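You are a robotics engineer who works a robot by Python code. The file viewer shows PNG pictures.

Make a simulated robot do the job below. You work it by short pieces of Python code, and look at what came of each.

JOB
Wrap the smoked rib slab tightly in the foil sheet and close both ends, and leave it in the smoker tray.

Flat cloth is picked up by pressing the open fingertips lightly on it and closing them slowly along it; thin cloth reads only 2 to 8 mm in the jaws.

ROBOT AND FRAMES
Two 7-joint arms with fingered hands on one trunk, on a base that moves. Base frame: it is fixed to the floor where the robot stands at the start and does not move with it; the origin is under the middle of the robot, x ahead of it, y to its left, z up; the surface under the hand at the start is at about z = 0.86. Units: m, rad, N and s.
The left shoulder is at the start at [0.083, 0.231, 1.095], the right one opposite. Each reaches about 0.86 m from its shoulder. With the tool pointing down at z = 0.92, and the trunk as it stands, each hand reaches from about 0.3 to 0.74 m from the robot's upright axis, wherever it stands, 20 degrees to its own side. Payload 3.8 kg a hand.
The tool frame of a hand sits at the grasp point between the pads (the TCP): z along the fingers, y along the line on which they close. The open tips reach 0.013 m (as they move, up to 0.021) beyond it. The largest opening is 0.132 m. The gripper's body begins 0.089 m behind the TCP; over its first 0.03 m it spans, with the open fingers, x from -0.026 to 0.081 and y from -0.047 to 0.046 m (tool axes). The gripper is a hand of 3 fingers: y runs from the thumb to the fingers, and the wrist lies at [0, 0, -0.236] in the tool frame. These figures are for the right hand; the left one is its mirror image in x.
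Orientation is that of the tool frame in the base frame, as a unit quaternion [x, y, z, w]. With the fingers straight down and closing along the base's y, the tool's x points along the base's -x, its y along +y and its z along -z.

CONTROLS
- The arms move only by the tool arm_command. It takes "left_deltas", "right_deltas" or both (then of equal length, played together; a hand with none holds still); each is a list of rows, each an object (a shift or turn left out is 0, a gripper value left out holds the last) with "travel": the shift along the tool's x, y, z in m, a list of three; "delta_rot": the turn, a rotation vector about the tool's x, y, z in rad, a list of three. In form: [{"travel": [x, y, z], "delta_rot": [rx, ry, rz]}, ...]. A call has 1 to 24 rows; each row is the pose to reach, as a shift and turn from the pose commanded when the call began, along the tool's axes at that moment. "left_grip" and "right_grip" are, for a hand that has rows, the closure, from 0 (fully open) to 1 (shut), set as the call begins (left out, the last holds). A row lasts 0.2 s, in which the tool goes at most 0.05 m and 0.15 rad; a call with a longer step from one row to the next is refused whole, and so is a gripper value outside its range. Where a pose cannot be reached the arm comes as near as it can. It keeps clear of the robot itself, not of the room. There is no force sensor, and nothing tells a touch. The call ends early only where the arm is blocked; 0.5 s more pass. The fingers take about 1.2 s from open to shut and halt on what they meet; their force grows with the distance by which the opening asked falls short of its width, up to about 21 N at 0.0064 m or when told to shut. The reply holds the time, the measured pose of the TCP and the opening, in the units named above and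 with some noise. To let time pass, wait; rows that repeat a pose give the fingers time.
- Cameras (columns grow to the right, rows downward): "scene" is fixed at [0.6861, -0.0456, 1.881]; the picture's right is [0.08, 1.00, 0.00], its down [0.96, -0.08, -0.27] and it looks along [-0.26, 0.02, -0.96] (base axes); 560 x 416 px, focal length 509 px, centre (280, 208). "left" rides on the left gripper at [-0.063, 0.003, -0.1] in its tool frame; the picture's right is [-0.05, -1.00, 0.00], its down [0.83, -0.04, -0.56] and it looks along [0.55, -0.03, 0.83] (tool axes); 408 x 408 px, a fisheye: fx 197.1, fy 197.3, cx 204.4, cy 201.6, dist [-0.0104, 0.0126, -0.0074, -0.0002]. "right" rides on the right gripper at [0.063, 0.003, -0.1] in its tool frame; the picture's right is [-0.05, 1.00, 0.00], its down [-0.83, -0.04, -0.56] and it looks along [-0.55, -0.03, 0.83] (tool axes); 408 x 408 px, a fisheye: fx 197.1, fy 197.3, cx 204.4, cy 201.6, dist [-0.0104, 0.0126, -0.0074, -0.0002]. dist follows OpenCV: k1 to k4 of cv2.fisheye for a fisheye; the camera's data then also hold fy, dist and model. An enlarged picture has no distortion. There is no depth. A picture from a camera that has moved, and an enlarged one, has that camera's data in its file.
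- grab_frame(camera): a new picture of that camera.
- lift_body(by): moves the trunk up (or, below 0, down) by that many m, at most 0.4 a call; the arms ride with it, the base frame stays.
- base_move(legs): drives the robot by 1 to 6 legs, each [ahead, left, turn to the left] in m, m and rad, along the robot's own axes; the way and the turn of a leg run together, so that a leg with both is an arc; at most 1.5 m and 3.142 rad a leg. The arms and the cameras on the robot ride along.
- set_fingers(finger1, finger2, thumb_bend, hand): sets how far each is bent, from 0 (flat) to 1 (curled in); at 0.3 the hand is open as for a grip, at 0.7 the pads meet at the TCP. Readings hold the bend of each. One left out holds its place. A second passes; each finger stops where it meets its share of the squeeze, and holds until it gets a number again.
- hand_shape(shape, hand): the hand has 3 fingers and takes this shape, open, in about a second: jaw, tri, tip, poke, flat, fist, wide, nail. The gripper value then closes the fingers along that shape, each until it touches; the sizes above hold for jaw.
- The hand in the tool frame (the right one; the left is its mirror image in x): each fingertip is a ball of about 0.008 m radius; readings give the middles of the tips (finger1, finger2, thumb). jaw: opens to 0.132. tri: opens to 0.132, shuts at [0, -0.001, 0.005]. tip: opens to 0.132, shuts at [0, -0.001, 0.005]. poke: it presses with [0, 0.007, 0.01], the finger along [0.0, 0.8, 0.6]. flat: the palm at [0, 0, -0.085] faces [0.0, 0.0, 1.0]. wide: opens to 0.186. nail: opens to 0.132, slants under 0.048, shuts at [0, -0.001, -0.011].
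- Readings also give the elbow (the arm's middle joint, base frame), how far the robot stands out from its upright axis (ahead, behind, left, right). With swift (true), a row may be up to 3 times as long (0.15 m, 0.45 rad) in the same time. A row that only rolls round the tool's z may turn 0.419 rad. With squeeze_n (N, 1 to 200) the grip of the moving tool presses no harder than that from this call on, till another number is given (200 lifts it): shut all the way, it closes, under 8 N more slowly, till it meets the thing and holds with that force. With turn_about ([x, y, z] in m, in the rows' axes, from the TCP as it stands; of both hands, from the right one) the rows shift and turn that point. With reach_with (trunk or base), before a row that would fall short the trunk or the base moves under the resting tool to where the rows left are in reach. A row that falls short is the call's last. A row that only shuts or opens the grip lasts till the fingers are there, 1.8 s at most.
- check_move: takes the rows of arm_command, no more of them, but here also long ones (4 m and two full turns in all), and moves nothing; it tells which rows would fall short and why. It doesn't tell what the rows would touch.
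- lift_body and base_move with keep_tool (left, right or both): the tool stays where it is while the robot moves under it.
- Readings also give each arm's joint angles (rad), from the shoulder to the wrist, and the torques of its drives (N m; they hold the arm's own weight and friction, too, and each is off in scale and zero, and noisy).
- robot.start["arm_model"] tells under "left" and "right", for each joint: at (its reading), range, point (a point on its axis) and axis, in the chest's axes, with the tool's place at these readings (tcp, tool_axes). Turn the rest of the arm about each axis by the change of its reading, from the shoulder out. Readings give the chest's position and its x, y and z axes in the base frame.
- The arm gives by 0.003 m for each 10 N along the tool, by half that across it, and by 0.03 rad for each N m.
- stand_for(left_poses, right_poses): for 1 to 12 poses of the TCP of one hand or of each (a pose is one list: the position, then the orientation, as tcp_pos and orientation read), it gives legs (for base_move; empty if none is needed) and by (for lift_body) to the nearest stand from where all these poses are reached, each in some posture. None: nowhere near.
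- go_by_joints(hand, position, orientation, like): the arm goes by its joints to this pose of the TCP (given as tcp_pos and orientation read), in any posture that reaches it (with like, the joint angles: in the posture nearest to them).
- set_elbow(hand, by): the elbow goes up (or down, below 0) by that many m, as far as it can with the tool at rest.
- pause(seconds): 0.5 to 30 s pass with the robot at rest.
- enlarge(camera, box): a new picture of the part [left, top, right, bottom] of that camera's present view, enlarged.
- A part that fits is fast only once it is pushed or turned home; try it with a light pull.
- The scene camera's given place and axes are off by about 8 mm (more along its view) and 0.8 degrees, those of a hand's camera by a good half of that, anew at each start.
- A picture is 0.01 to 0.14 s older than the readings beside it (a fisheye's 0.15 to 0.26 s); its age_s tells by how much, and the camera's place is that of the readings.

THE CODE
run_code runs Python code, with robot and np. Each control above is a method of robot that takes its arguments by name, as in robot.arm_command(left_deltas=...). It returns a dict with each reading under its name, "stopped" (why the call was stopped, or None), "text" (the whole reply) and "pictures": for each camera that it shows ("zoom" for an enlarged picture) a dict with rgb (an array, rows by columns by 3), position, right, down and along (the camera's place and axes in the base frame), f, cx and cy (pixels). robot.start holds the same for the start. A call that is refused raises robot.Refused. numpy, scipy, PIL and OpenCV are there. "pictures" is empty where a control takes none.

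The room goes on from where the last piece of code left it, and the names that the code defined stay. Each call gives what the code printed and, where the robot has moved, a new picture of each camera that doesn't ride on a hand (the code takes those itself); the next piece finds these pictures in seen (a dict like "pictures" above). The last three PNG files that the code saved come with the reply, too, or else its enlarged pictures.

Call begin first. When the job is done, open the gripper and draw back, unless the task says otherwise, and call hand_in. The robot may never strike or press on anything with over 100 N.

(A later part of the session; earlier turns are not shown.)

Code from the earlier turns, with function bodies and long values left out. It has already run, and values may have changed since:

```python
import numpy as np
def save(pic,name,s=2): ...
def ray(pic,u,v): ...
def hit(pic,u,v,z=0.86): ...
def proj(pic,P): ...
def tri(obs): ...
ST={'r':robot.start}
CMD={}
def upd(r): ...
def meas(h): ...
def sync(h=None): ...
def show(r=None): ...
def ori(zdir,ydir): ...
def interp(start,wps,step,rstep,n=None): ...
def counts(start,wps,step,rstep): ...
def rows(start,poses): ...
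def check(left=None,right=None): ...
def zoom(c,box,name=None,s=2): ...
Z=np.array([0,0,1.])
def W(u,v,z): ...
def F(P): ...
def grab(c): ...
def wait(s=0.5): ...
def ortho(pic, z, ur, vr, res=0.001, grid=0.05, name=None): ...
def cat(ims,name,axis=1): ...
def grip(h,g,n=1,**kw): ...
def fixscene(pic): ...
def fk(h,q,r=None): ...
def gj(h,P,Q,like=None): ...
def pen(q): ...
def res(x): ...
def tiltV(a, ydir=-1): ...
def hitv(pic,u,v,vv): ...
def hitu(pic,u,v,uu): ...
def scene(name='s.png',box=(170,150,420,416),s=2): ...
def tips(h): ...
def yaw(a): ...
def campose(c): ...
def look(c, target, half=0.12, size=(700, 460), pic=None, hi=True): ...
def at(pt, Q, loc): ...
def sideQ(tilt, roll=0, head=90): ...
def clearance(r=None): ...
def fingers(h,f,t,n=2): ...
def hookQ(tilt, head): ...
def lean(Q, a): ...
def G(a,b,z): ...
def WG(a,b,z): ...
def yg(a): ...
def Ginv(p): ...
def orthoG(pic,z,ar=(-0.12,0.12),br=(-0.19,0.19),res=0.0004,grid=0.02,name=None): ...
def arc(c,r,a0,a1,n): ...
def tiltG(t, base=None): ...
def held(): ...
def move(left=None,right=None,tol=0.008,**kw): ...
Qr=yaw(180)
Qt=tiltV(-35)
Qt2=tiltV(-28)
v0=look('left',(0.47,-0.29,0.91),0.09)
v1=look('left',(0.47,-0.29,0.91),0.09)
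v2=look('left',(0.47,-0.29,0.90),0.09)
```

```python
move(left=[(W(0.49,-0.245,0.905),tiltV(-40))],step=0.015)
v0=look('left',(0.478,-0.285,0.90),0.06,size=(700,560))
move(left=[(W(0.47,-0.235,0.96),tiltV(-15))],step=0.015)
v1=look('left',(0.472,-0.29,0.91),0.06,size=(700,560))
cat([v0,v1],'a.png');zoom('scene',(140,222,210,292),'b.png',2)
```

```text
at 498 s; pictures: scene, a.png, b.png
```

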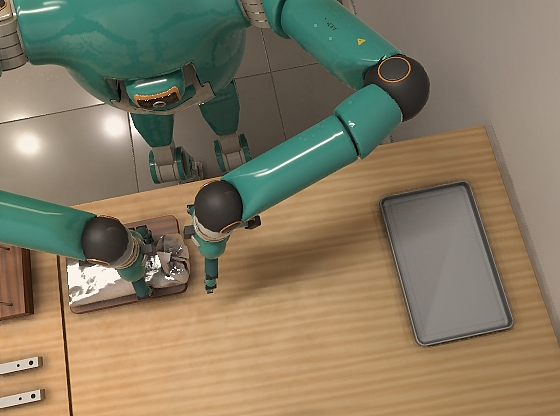

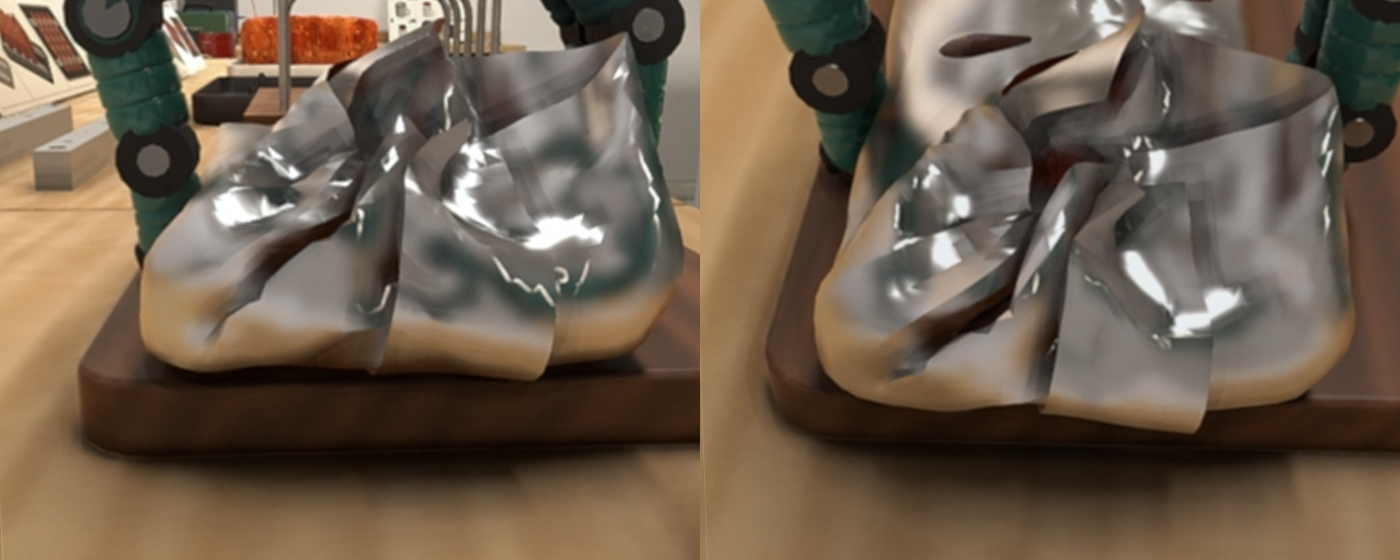

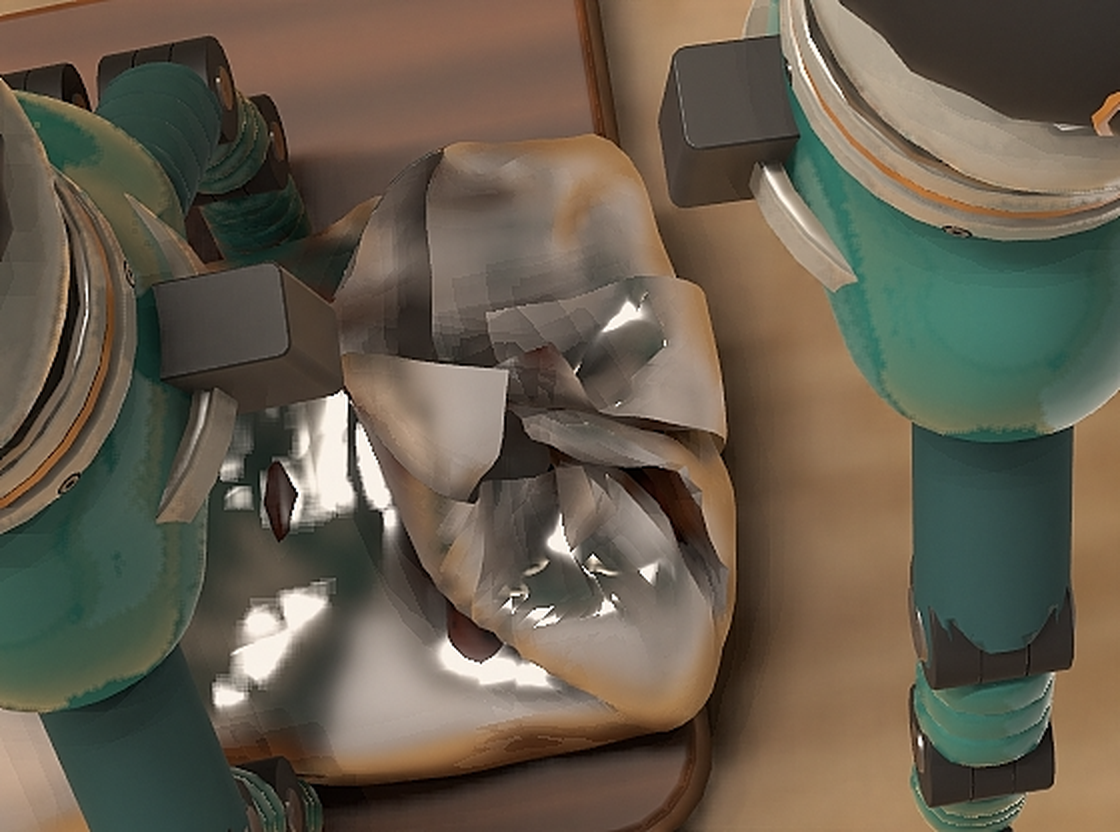

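```python
move(left=[(W(0.47,-0.06,0.97),yaw(180))]);print(ST['r']['left_joint angles'],ST['r']['right_joint angles'])
print(check(left=[(W(0.47,-0.07,0.95),yaw(-90)),(W(0.47,-0.12,0.86),yaw(-90)),(W(0.47,-0.2,0.91),yaw(-90))]))
print(check(right=[(W(0.46,-0.36,0.90),yaw(-100)),(W(0.46,-0.36,0.90),yaw(-45)),(W(0.46,-0.36,0.90),yaw(-2))]))
```

```text
[2.135, 1.333, -1.553, 1.941, -1.262, 1.463, 1.037] [2.386, 0.88, -2.028, 1.862, -1.168, 1.018, 1.222]
every row is in reach
left fingertips at the last pose, as now bent (base frame): [[0.485, -0.224, 0.905], [0.509, -0.221, 0.905], [0.481, -0.074, 0.906]]
every row is in reach
right fingertips at the last pose, as now bent (base frame): [[0.542, -0.291, 0.894], [0.545, -0.315, 0.894], [0.446, -0.31, 0.895]]
at 500 s; pictures: scene
```

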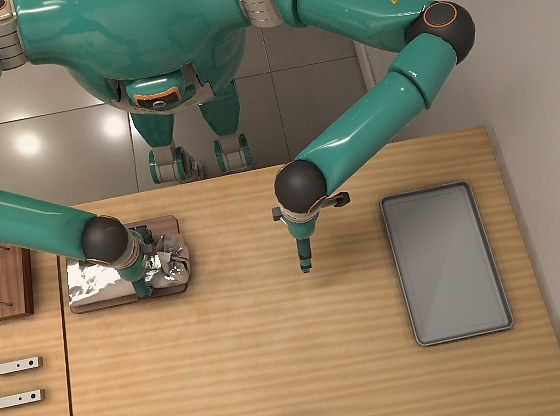

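```python
move(right=[(W(0.47,-0.36,0.898),yaw(180))],step=0.003);print(held())
for a_ in (225,270,315,360):
    move(right=[(W(0.46,-0.365,0.898),yaw(a_))],rstep=0.08);print(a_,held(),clearance())
move(right=[(W(0.46,-0.365,0.8905),yaw(0))],step=0.003);print(held(),F(ST['r']['right_tcp_pos']))
move(left=[(W(0.46,-0.12,0.915),tiltV(-35))])
v0=look('left',(0.46,-0.25,0.89),0.09);cat([v0,grab('right')],'a.png');scene(box=(50,190,280,330))
```

```text
0.0778
225 0.0778 {'left': 0.14627606327759754, 'right': 0.1427011690493976}
270 0.0779 {'left': 0.14722566474636956, 'right': 0.13277699487289274}
315 0.0777 {'left': 0.14722566474636956, 'right': 0.12191884215778084}
360 0.0781 {'left': 0.14700716401960984, 'right': 0.11710552432396984}
0.078 [ 0.4584 -0.3635  0.8915]
at 514 s; pictures: scene, a.png, s.png
```

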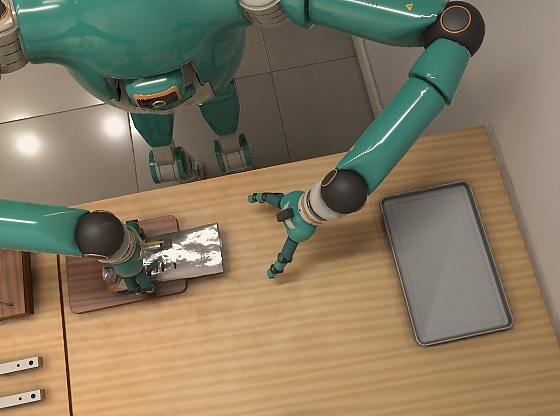

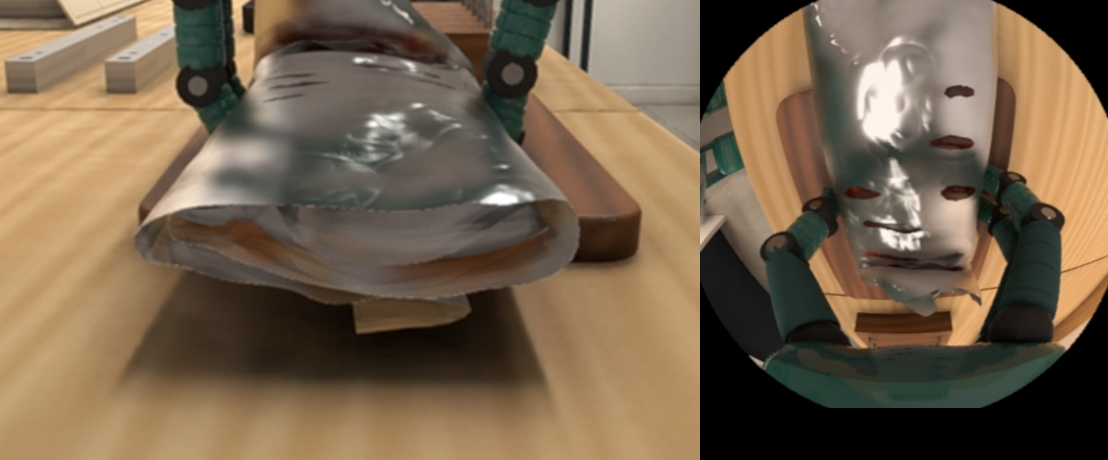

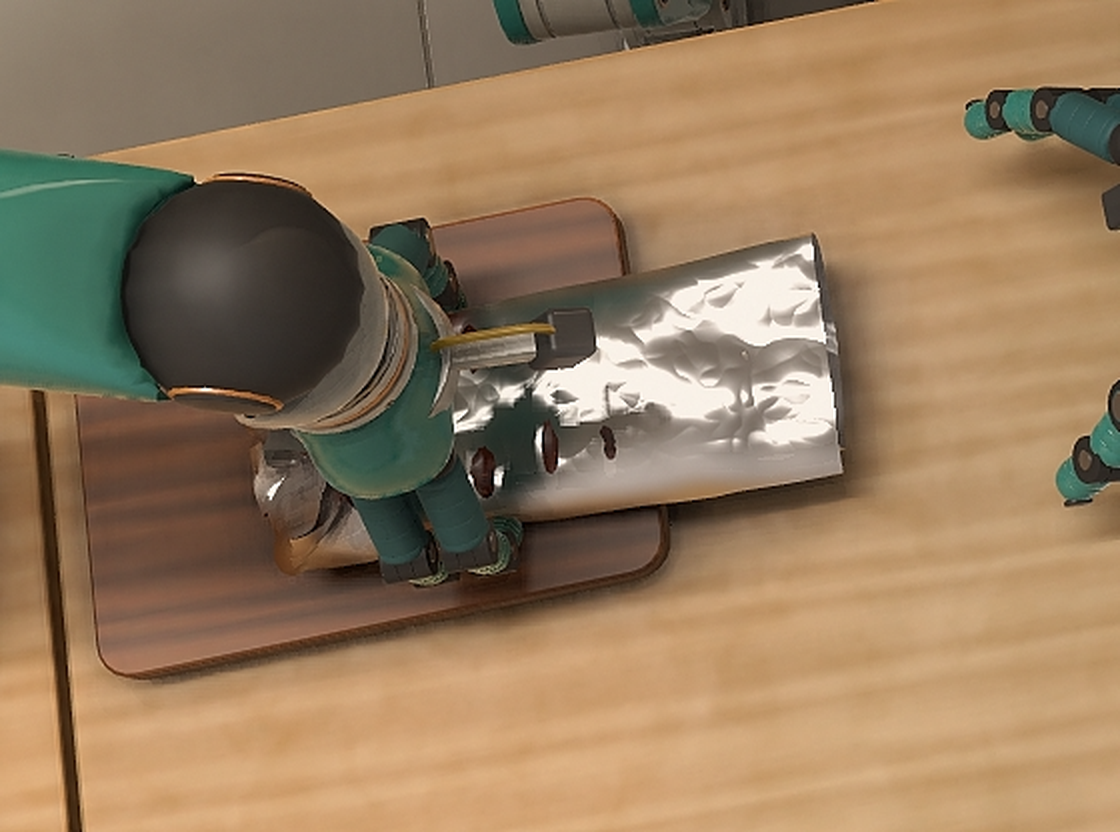

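```python
move(left=[(W(0.46,-0.06,0.97),yaw(180)),(W(0.46,-0.06,0.95),yaw(-90))])
r=fingers('left',0.0,0.0,2);print(r['left_fingertips'],r['left_joint angles'])
SP=np.array(r['left_fingertips'])[:2].mean(0);SP[0]=0;print(SP)
Qs=hookQ(-2,-90)
move(left=[at(SP,Qs,(0.458,-0.185,0.90))],step=0.02)
r=move(left=[at(SP,Qs,(0.458,-0.19,0.8705))],step=0.006);print(tips('left'),clearance())
v0=look('left',(0.46,-0.23,0.885),0.09);cat([v0,grab('right')],'a.png')
```

```text
[[-0.0119, 0.1029, -0.0131], [0.0119, 0.1043, -0.0133], [0.0, -0.0957, -0.0084]] [2.183, 1.337, -1.688, 2.0, -1.278, 1.361, 2.634]
[ 0.      0.1036 -0.0132]
[[ 0.4468 -0.191   0.872 ]
 [ 0.4706 -0.1923  0.8722]
 [ 0.4579  0.0077  0.8729]] {'left': 0.17646508941207295, 'right': 0.11228569657908744}
at 524 s; pictures: scene, a.png
```

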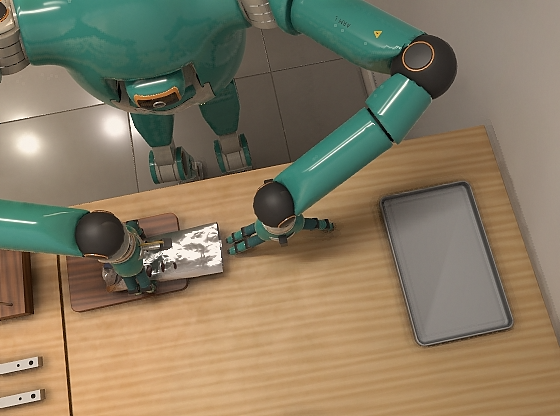

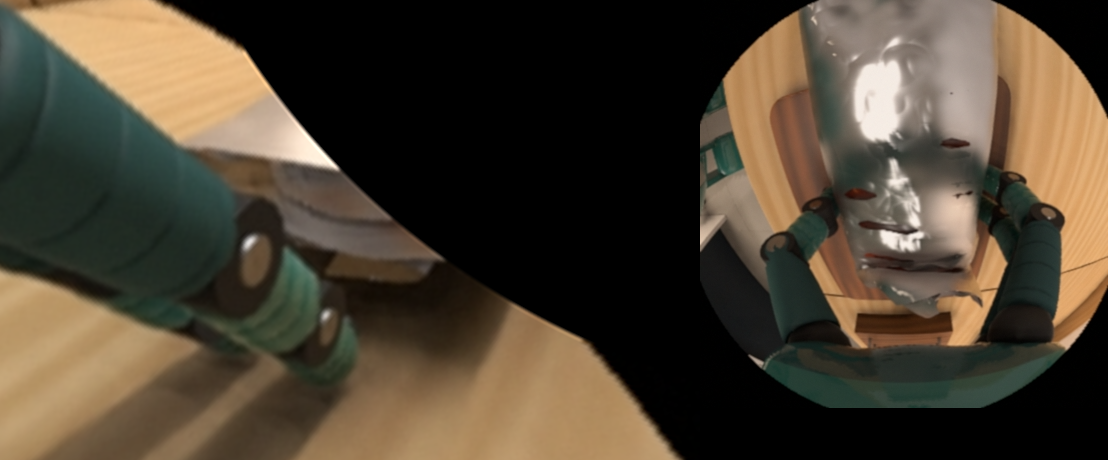

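```python
move(right=[(W(0.46,-0.365,0.904),yaw(0))],step=0.004);print(held())
move(left=[at(SP,Qs,(0.458,-0.234,0.8695))],step=0.006)
v0=look('left',(0.46,-0.21,0.885),0.09)
move(right=[(W(0.46,-0.365,0.8905),yaw(0))],left=[at(SP,Qs,(0.458,-0.240,0.872))],step=0.003);print(held())
move(left=[at(SP,Qs,(0.458,-0.247,0.887)),at(SP,Qs,(0.458,-0.256,0.903))],step=0.003)
v1=look('left',(0.46,-0.22,0.90),0.09);cat([v0,v1],'a.png');save(grab('right'),'b.png');scene(box=(60,200,280,330))
```

```text
0.0778
0.0777
at 532 s; pictures: scene, a.png, b.png, s.png
```

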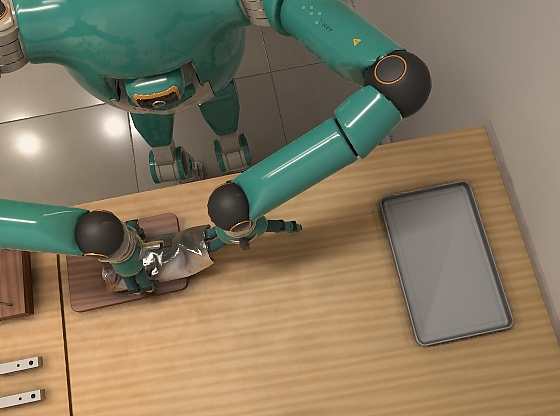

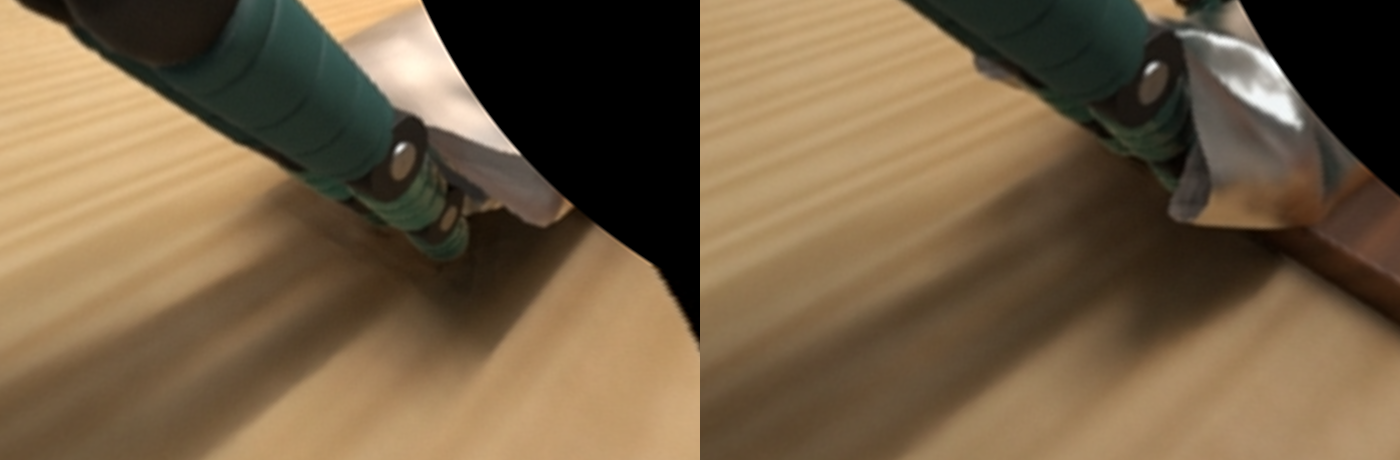

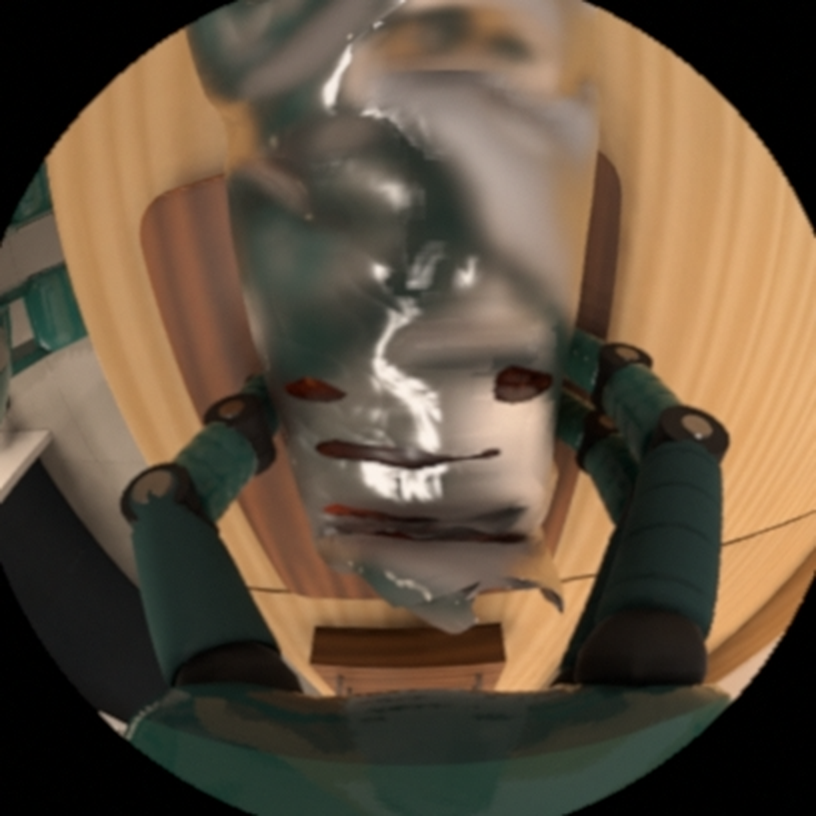

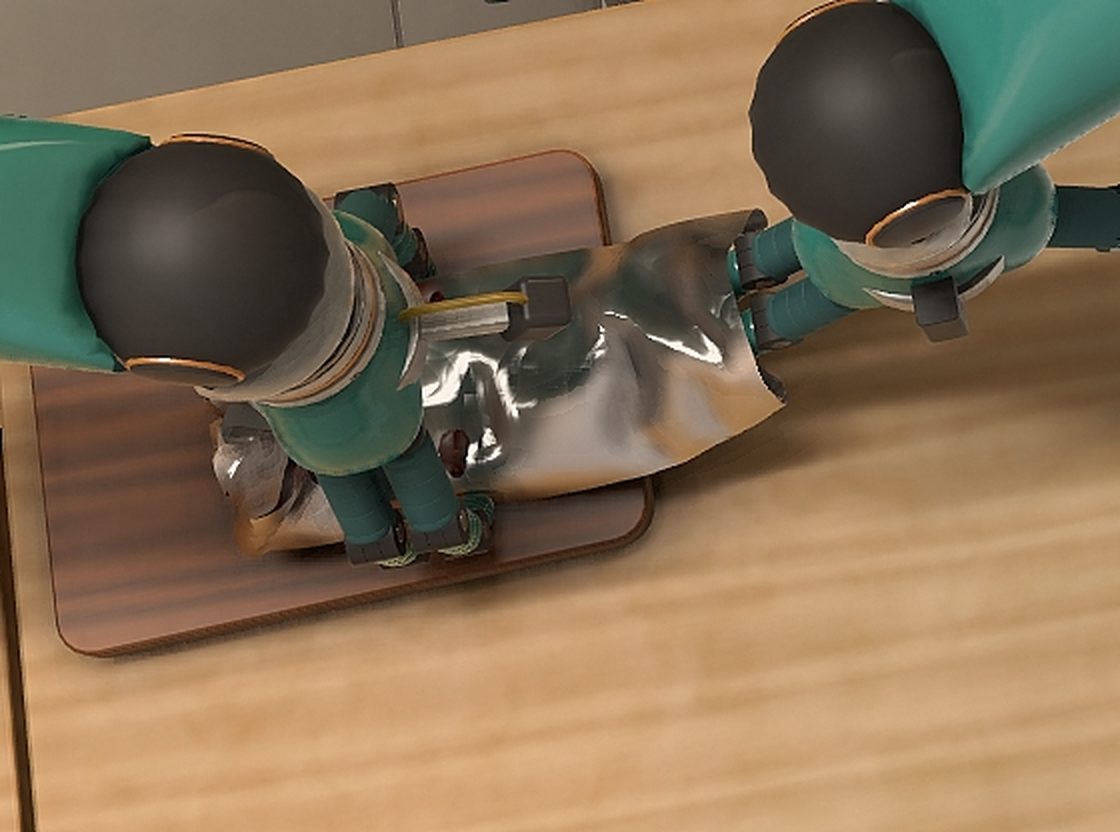

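```python
Qs2=hookQ(6,-90)
move(left=[at(SP,Qs,(0.458,-0.266,0.915)),at(SP,hookQ(3,-90),(0.458,-0.281,0.924))],step=0.003,rstep=0.03);print(tips('left'),held())
a0=grab('right');v0=look('left',(0.46,-0.24,0.91),0.09)
move(left=[at(SP,Qs2,(0.458,-0.303,0.925))],step=0.003,rstep=0.03);print(tips('left'),held())
a1=grab('right');v1=look('left',(0.46,-0.26,0.91),0.09)
cat([v0,v1],'a.png');cat([a0,a1],'b.png');scene(box=(60,200,280,330))
```

```text
[[ 0.4455 -0.2824  0.9213]
 [ 0.47   -0.2823  0.9214]
 [ 0.457  -0.0842  0.9088]] 0.0777
[[ 0.4463 -0.3047  0.9245]
 [ 0.4706 -0.2992  0.9185]
 [ 0.4582 -0.1071  0.8992]] 0.0777
at 537 s; pictures: scene, a.png, b.png, s.png
```

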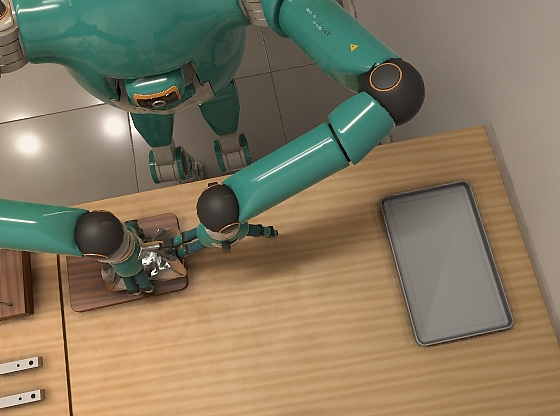

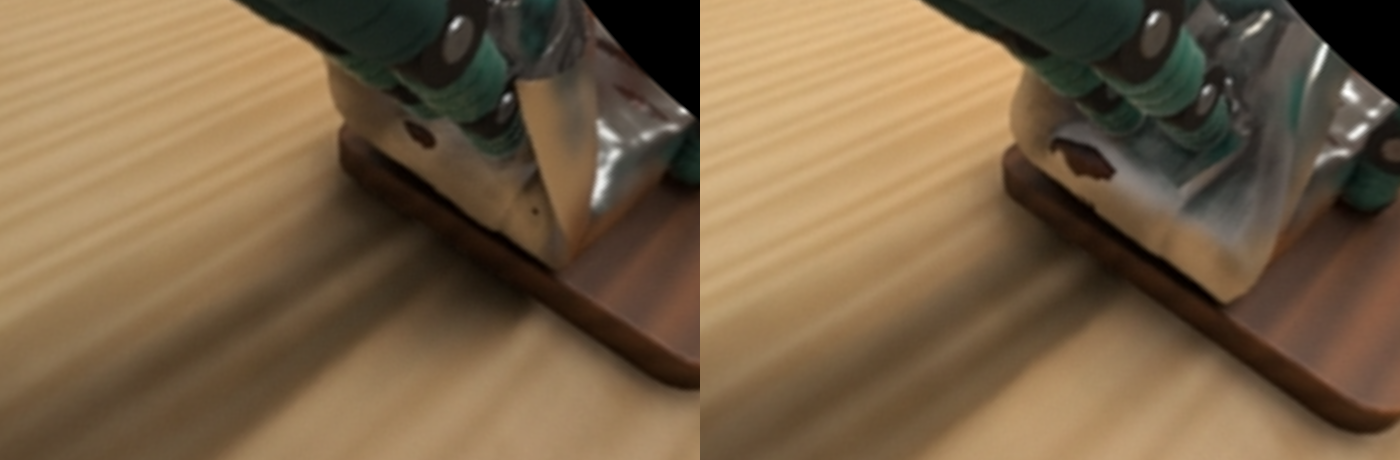

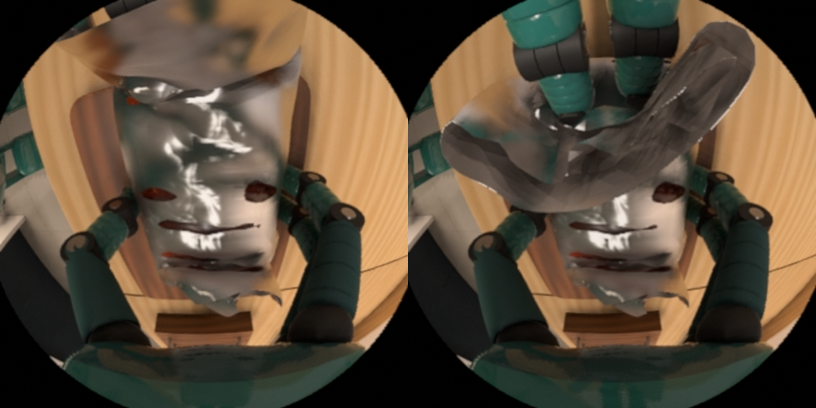

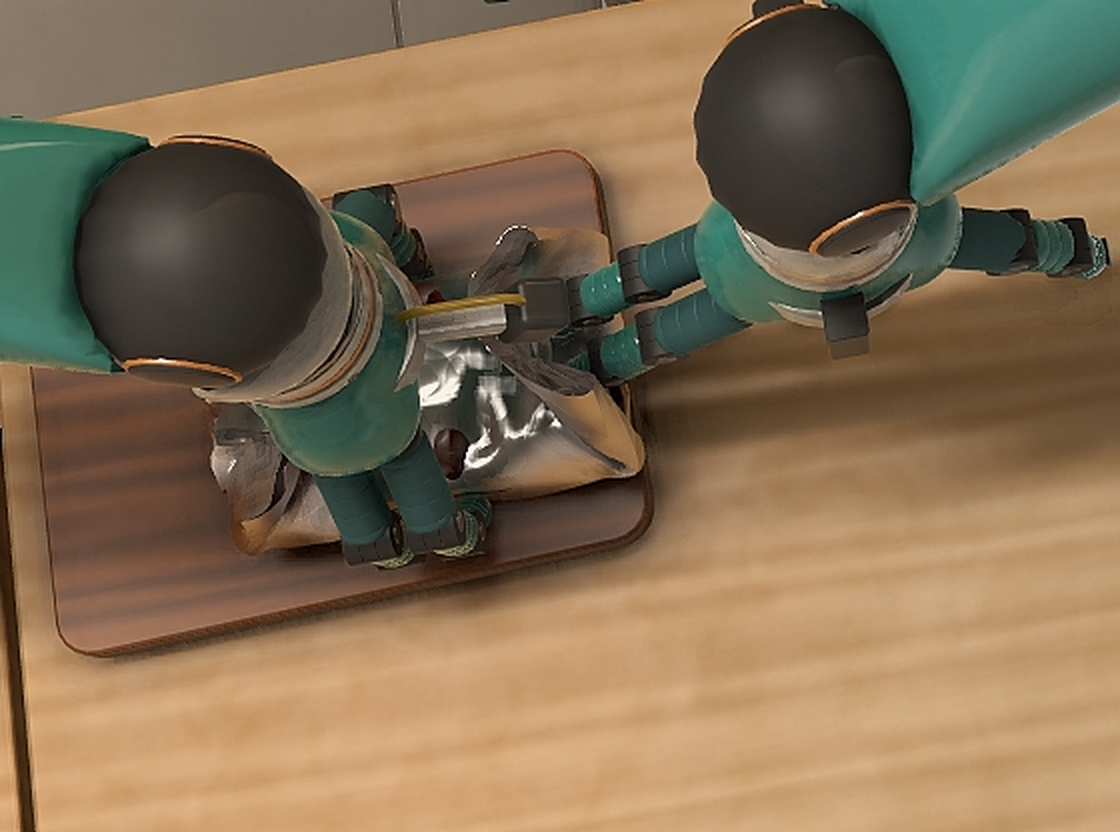

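```python
move(left=[at(SP,Qs2,(0.458,-0.293,0.932)),at(SP,Qs2,(0.458,-0.26,0.95)),at(SP,Qs,(0.458,-0.20,0.96))],step=0.006)
grip('right',0.12,5)
move(right=[(W(0.46,-0.365,0.99),yaw(0))],step=0.012)
move(right=[(W(0.44,-0.40,1.02),yaw(-90)),(W(0.36,-0.43,1.02),yaw(180))],rg=0)
move(left=[(W(0.46,-0.08,0.97),yaw(-90)),(W(0.46,-0.10,0.96),yaw(180)),(W(0.46,-0.20,0.915),tiltV(-38))],lg=0);print(clearance())
v0=look('left',(0.46,-0.30,0.905),0.08,size=(700,500));v1=look('right',(0.46,-0.39,0.905),0.10,size=(700,500))
cat([v0,v1],'a.png');z=scene(None,box=(80,210,210,320));ortho(z,0.90,(0.37,0.55),(-0.49,-0.25),0.00022,0.02,name='c.png')
```

```text
{'left': 0.13306572192971625, 'right': 0.18632099580148398}
at 558 s; pictures: scene, a.png, c.png
```

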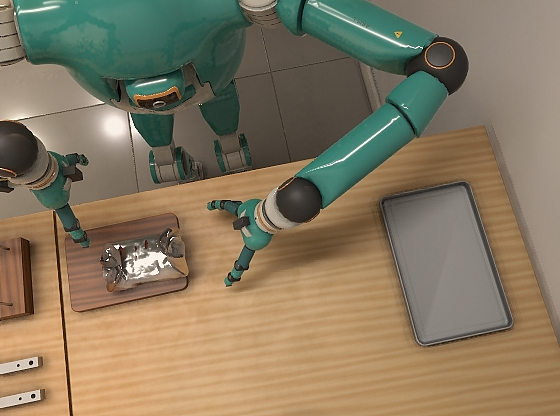

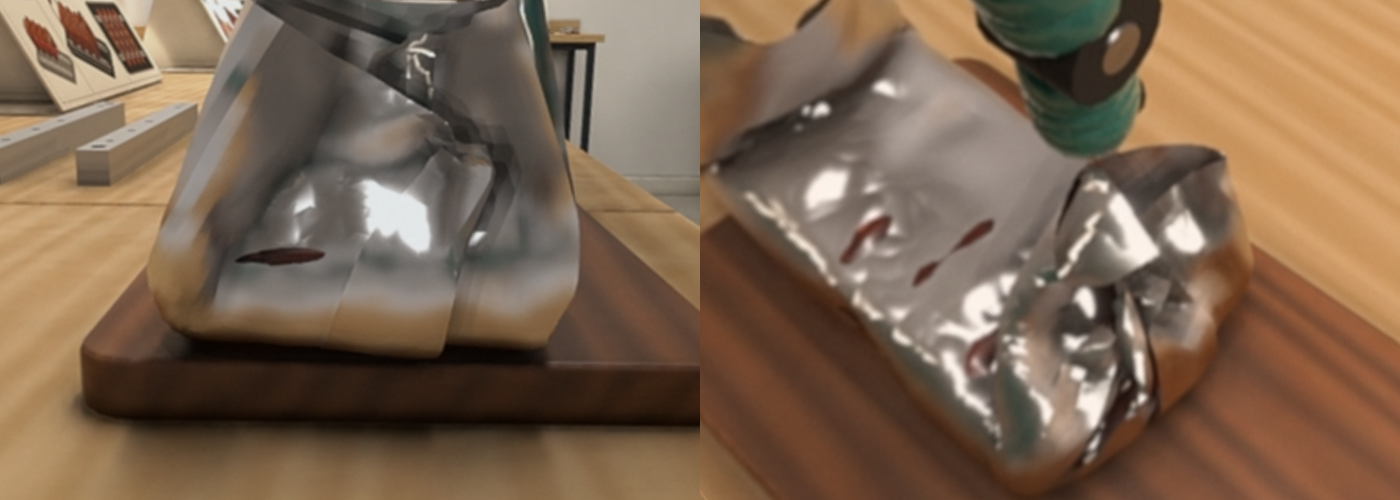

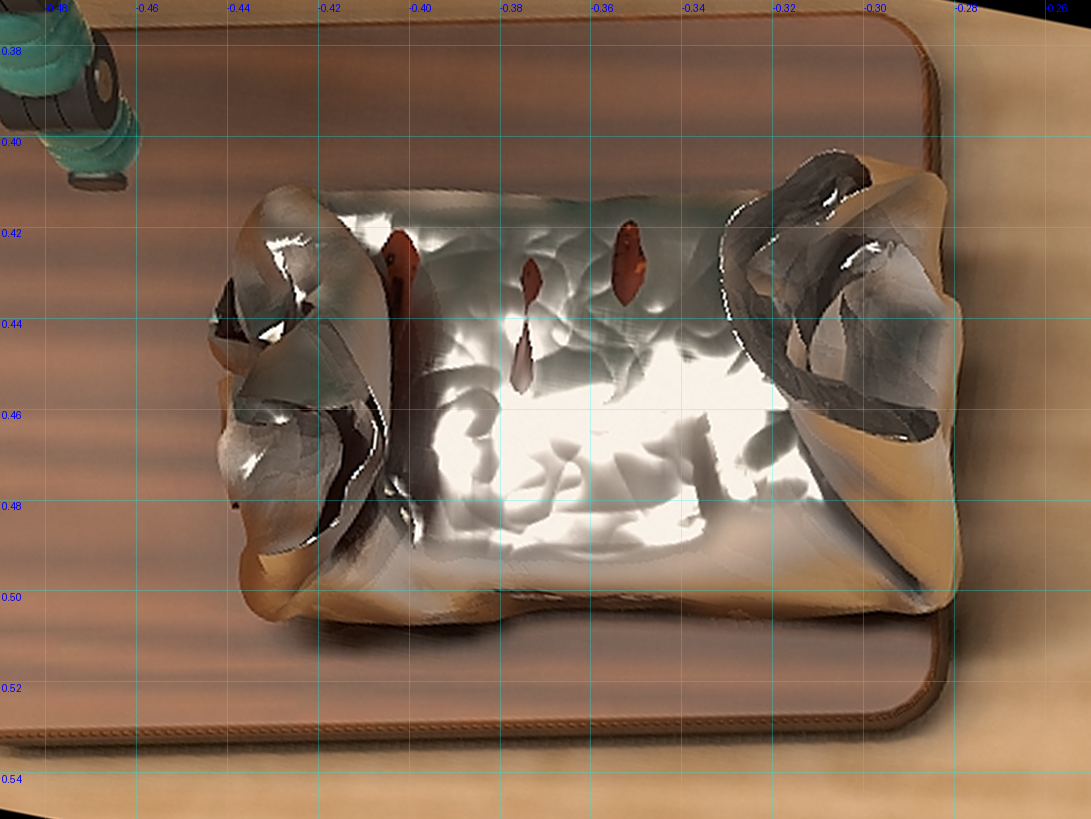

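```python
Qr=yaw(180)
move(right=[(W(0.458,-0.372,1.0),Qr)],rg=0.08)
move(right=[(W(0.458,-0.372,0.8885),Qr)],step=0.01)
r=grip('right',1.0,6,squeeze_n=200);print(r['right_grip_width'],tips('right'))
Qt=tiltV(-35)
move(left=[(W(0.444,-0.24,0.945),Qt)],lg=0.78);wait(0.6)
move(left=[(W(0.444,-0.285,0.945),Qt)],step=0.004);print(tips('left'))
v0=look('left',(0.45,-0.31,0.925),0.08)
move(left=[(W(0.448,-0.308,0.940),Qt),(W(0.450,-0.320,0.930),Qt)],step=0.003);print(tips('left'),held())
v1=look('left',(0.45,-0.31,0.92),0.08)
cat([v0,v1],'a.png');save(grab('right'),'b.png');scene(box=(80,210,230,320))
```

```text
0.0981 [[ 0.4016 -0.3811  0.8834]
 [ 0.4037 -0.358   0.8832]
 [ 0.5233 -0.3693  0.8852]]
[[ 0.4201 -0.2795  0.9337]
 [ 0.4209 -0.2994  0.947 ]
 [ 0.4653 -0.2891  0.9412]]
[[ 0.4263 -0.3145  0.9169]
 [ 0.4268 -0.334   0.9315]
 [ 0.4726 -0.3236  0.9255]] 0.0751
at 572 s; pictures: scene, a.png, b.png, s.png
```

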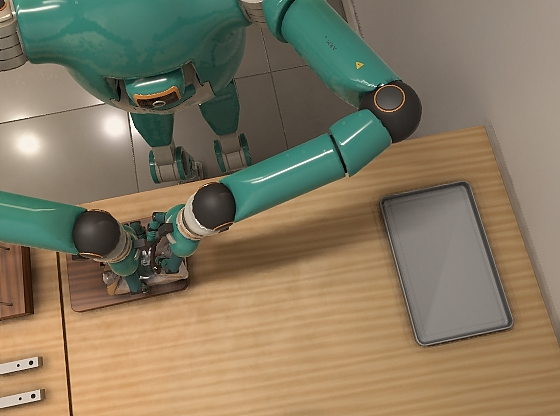

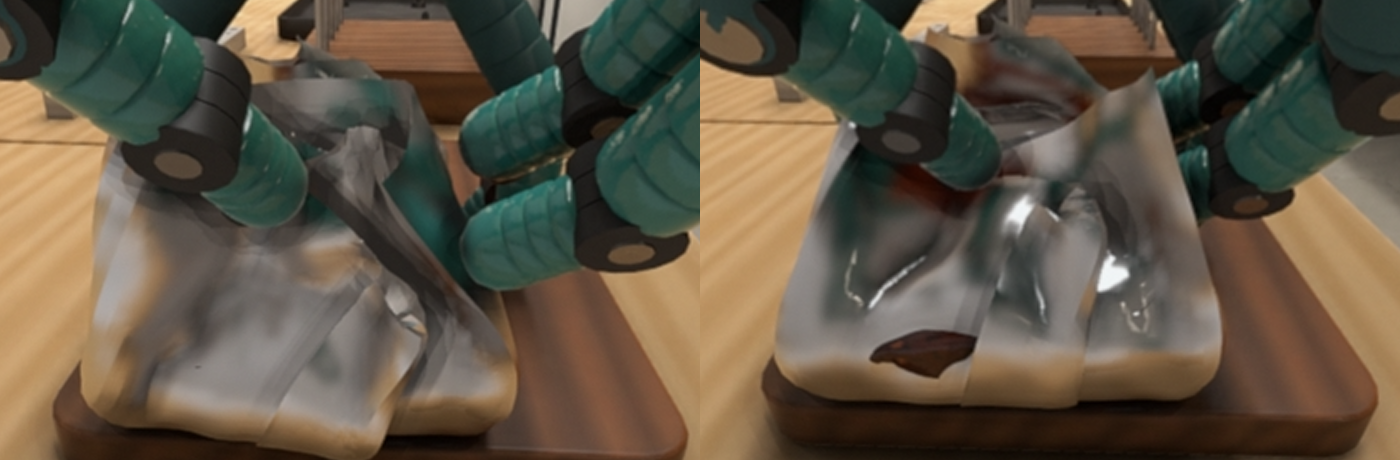

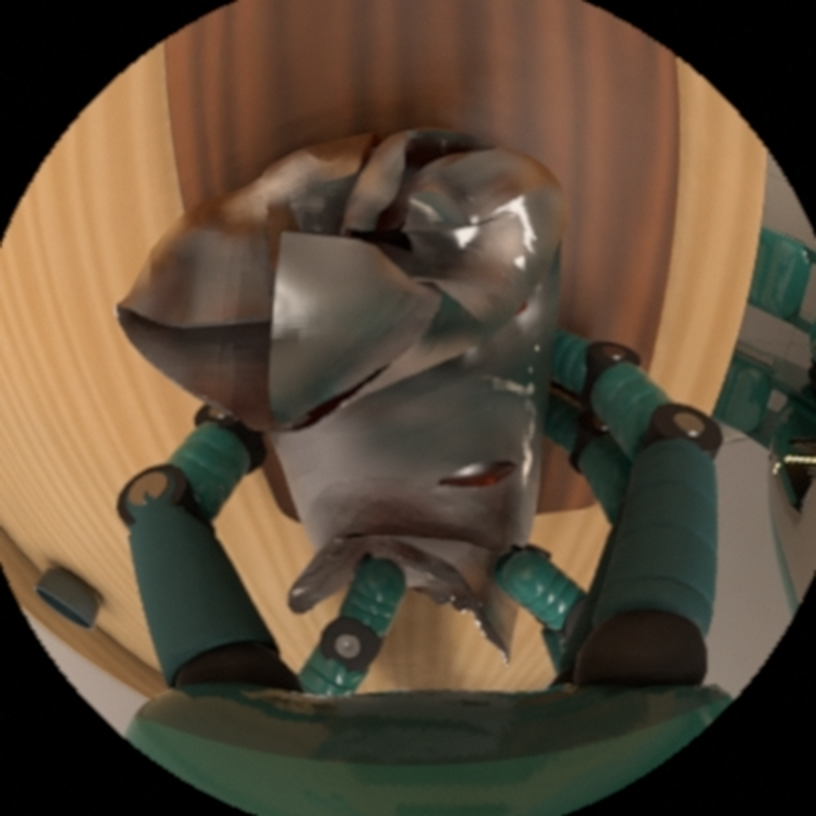

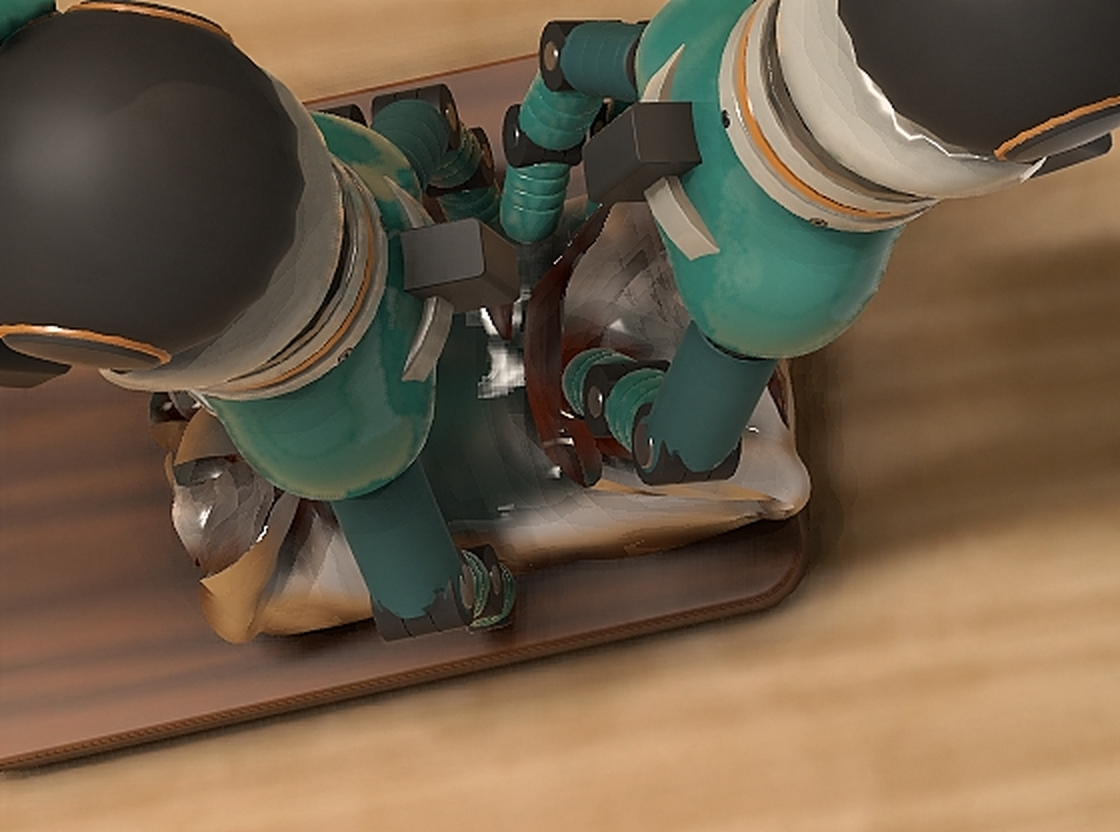

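```python
move(left=[(W(0.444,-0.318,0.945),Qt),(W(0.44,-0.31,0.975),Qt),(W(0.455,-0.22,0.975),Qt)],step=0.006)
move(left=[(W(0.455,-0.20,0.93),tiltV(-35))],lg=0)
v0=look('left',(0.455,-0.31,0.915),0.08,size=(700,500));a=grab('right')
cat([v0,a],'a.png');z=scene(None,box=(80,210,210,320));ortho(z,0.93,(0.37,0.55),(-0.49,-0.25),0.00022,0.02,name='c.png')
```

```text
at 579 s; pictures: scene, a.png, c.png
```

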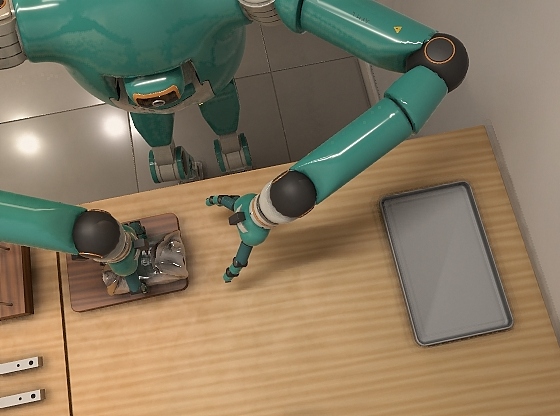

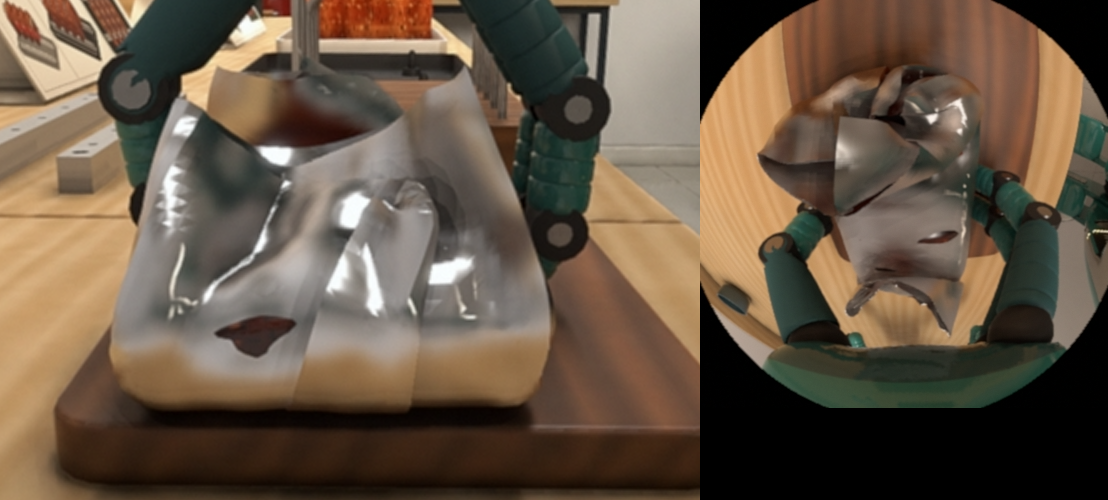

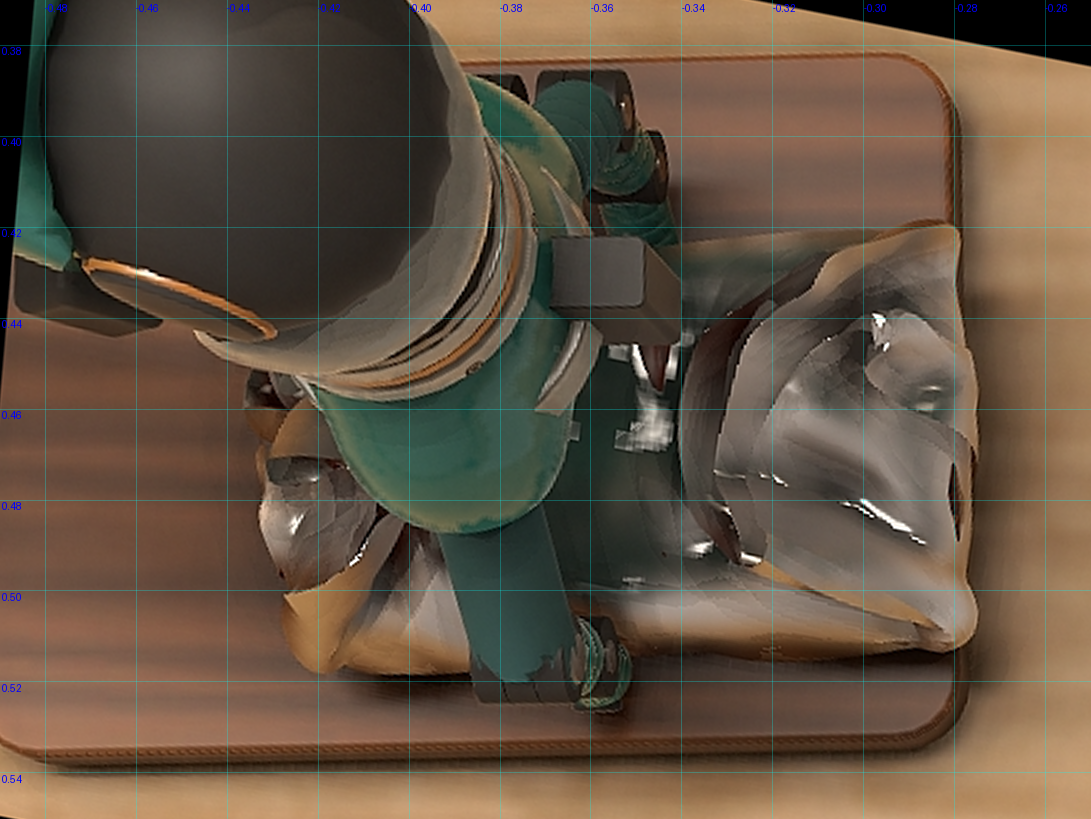

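```python
grip('right',0.1,6)
move(right=[(W(0.458,-0.372,0.99),Qr)],step=0.012)
move(right=[(W(0.33,-0.46,1.02),yaw(180)),(W(0.33,-0.50,1.02),yaw(130))],rg=0);print(clearance())
def press(h,Q,u,v,z0,zmin,lim=0.003,dv=0.0):
    move(**{h:[(W(u,v,z0),Q)]},step=0.015)
    zz=z0;n=0
    while zz>zmin+1e-6:
        zz=max(zmin,zz-(0.008 if zz>zmin+0.018 else 0.003));k=(z0-zz)/(z0-zmin)
        r=move(**{h:[(W(u,v+dv*k,zz),Q)]},step=0.003);e=F(r[h+'_tcp_pos'])[2]-zz
        if e>lim: break
    print('pressed to',round(zz,4),'lag',round(e,4),tips(h).round(3).tolist())
Qp=tiltV(-6)
move(left=[(W(0.462,-0.25,0.975),Qp)],lg=0.69);wait(0.5)
press('left',Qp,0.462,-0.306,0.965,0.912,dv=-0.010)
v0=look('left',(0.46,-0.32,0.91),0.08);v1=look('right',(0.46,-0.33,0.91),0.10)
P,Qc=CMD['left'];move(left=[(P+0.06*Z,Qc),(W(0.455,-0.20,0.96),tiltV(-20)),(W(0.455,-0.20,0.92),tiltV(-35))],step=0.012);grip('left',0,3)
v2=look('left',(0.455,-0.31,0.915),0.08);v3=look('right',(0.46,-0.36,0.91),0.11)
cat([v0,v1],'a.png');cat([v2,v3],'b.png');z=scene(None,box=(80,210,210,320));ortho(z,0.92,(0.37,0.55),(-0.49,-0.25),0.00022,0.02,name='c.png')
```

```text
{'left': 0.137347816615417, 'right': 0.15384469055170907}
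pressed to 0.916 lag 0.0036 [[0.432, -0.305, 0.914], [0.433, -0.33, 0.916], [0.491, -0.318, 0.916]]
at 605 s; pictures: scene, a.png, b.png, c.png
```

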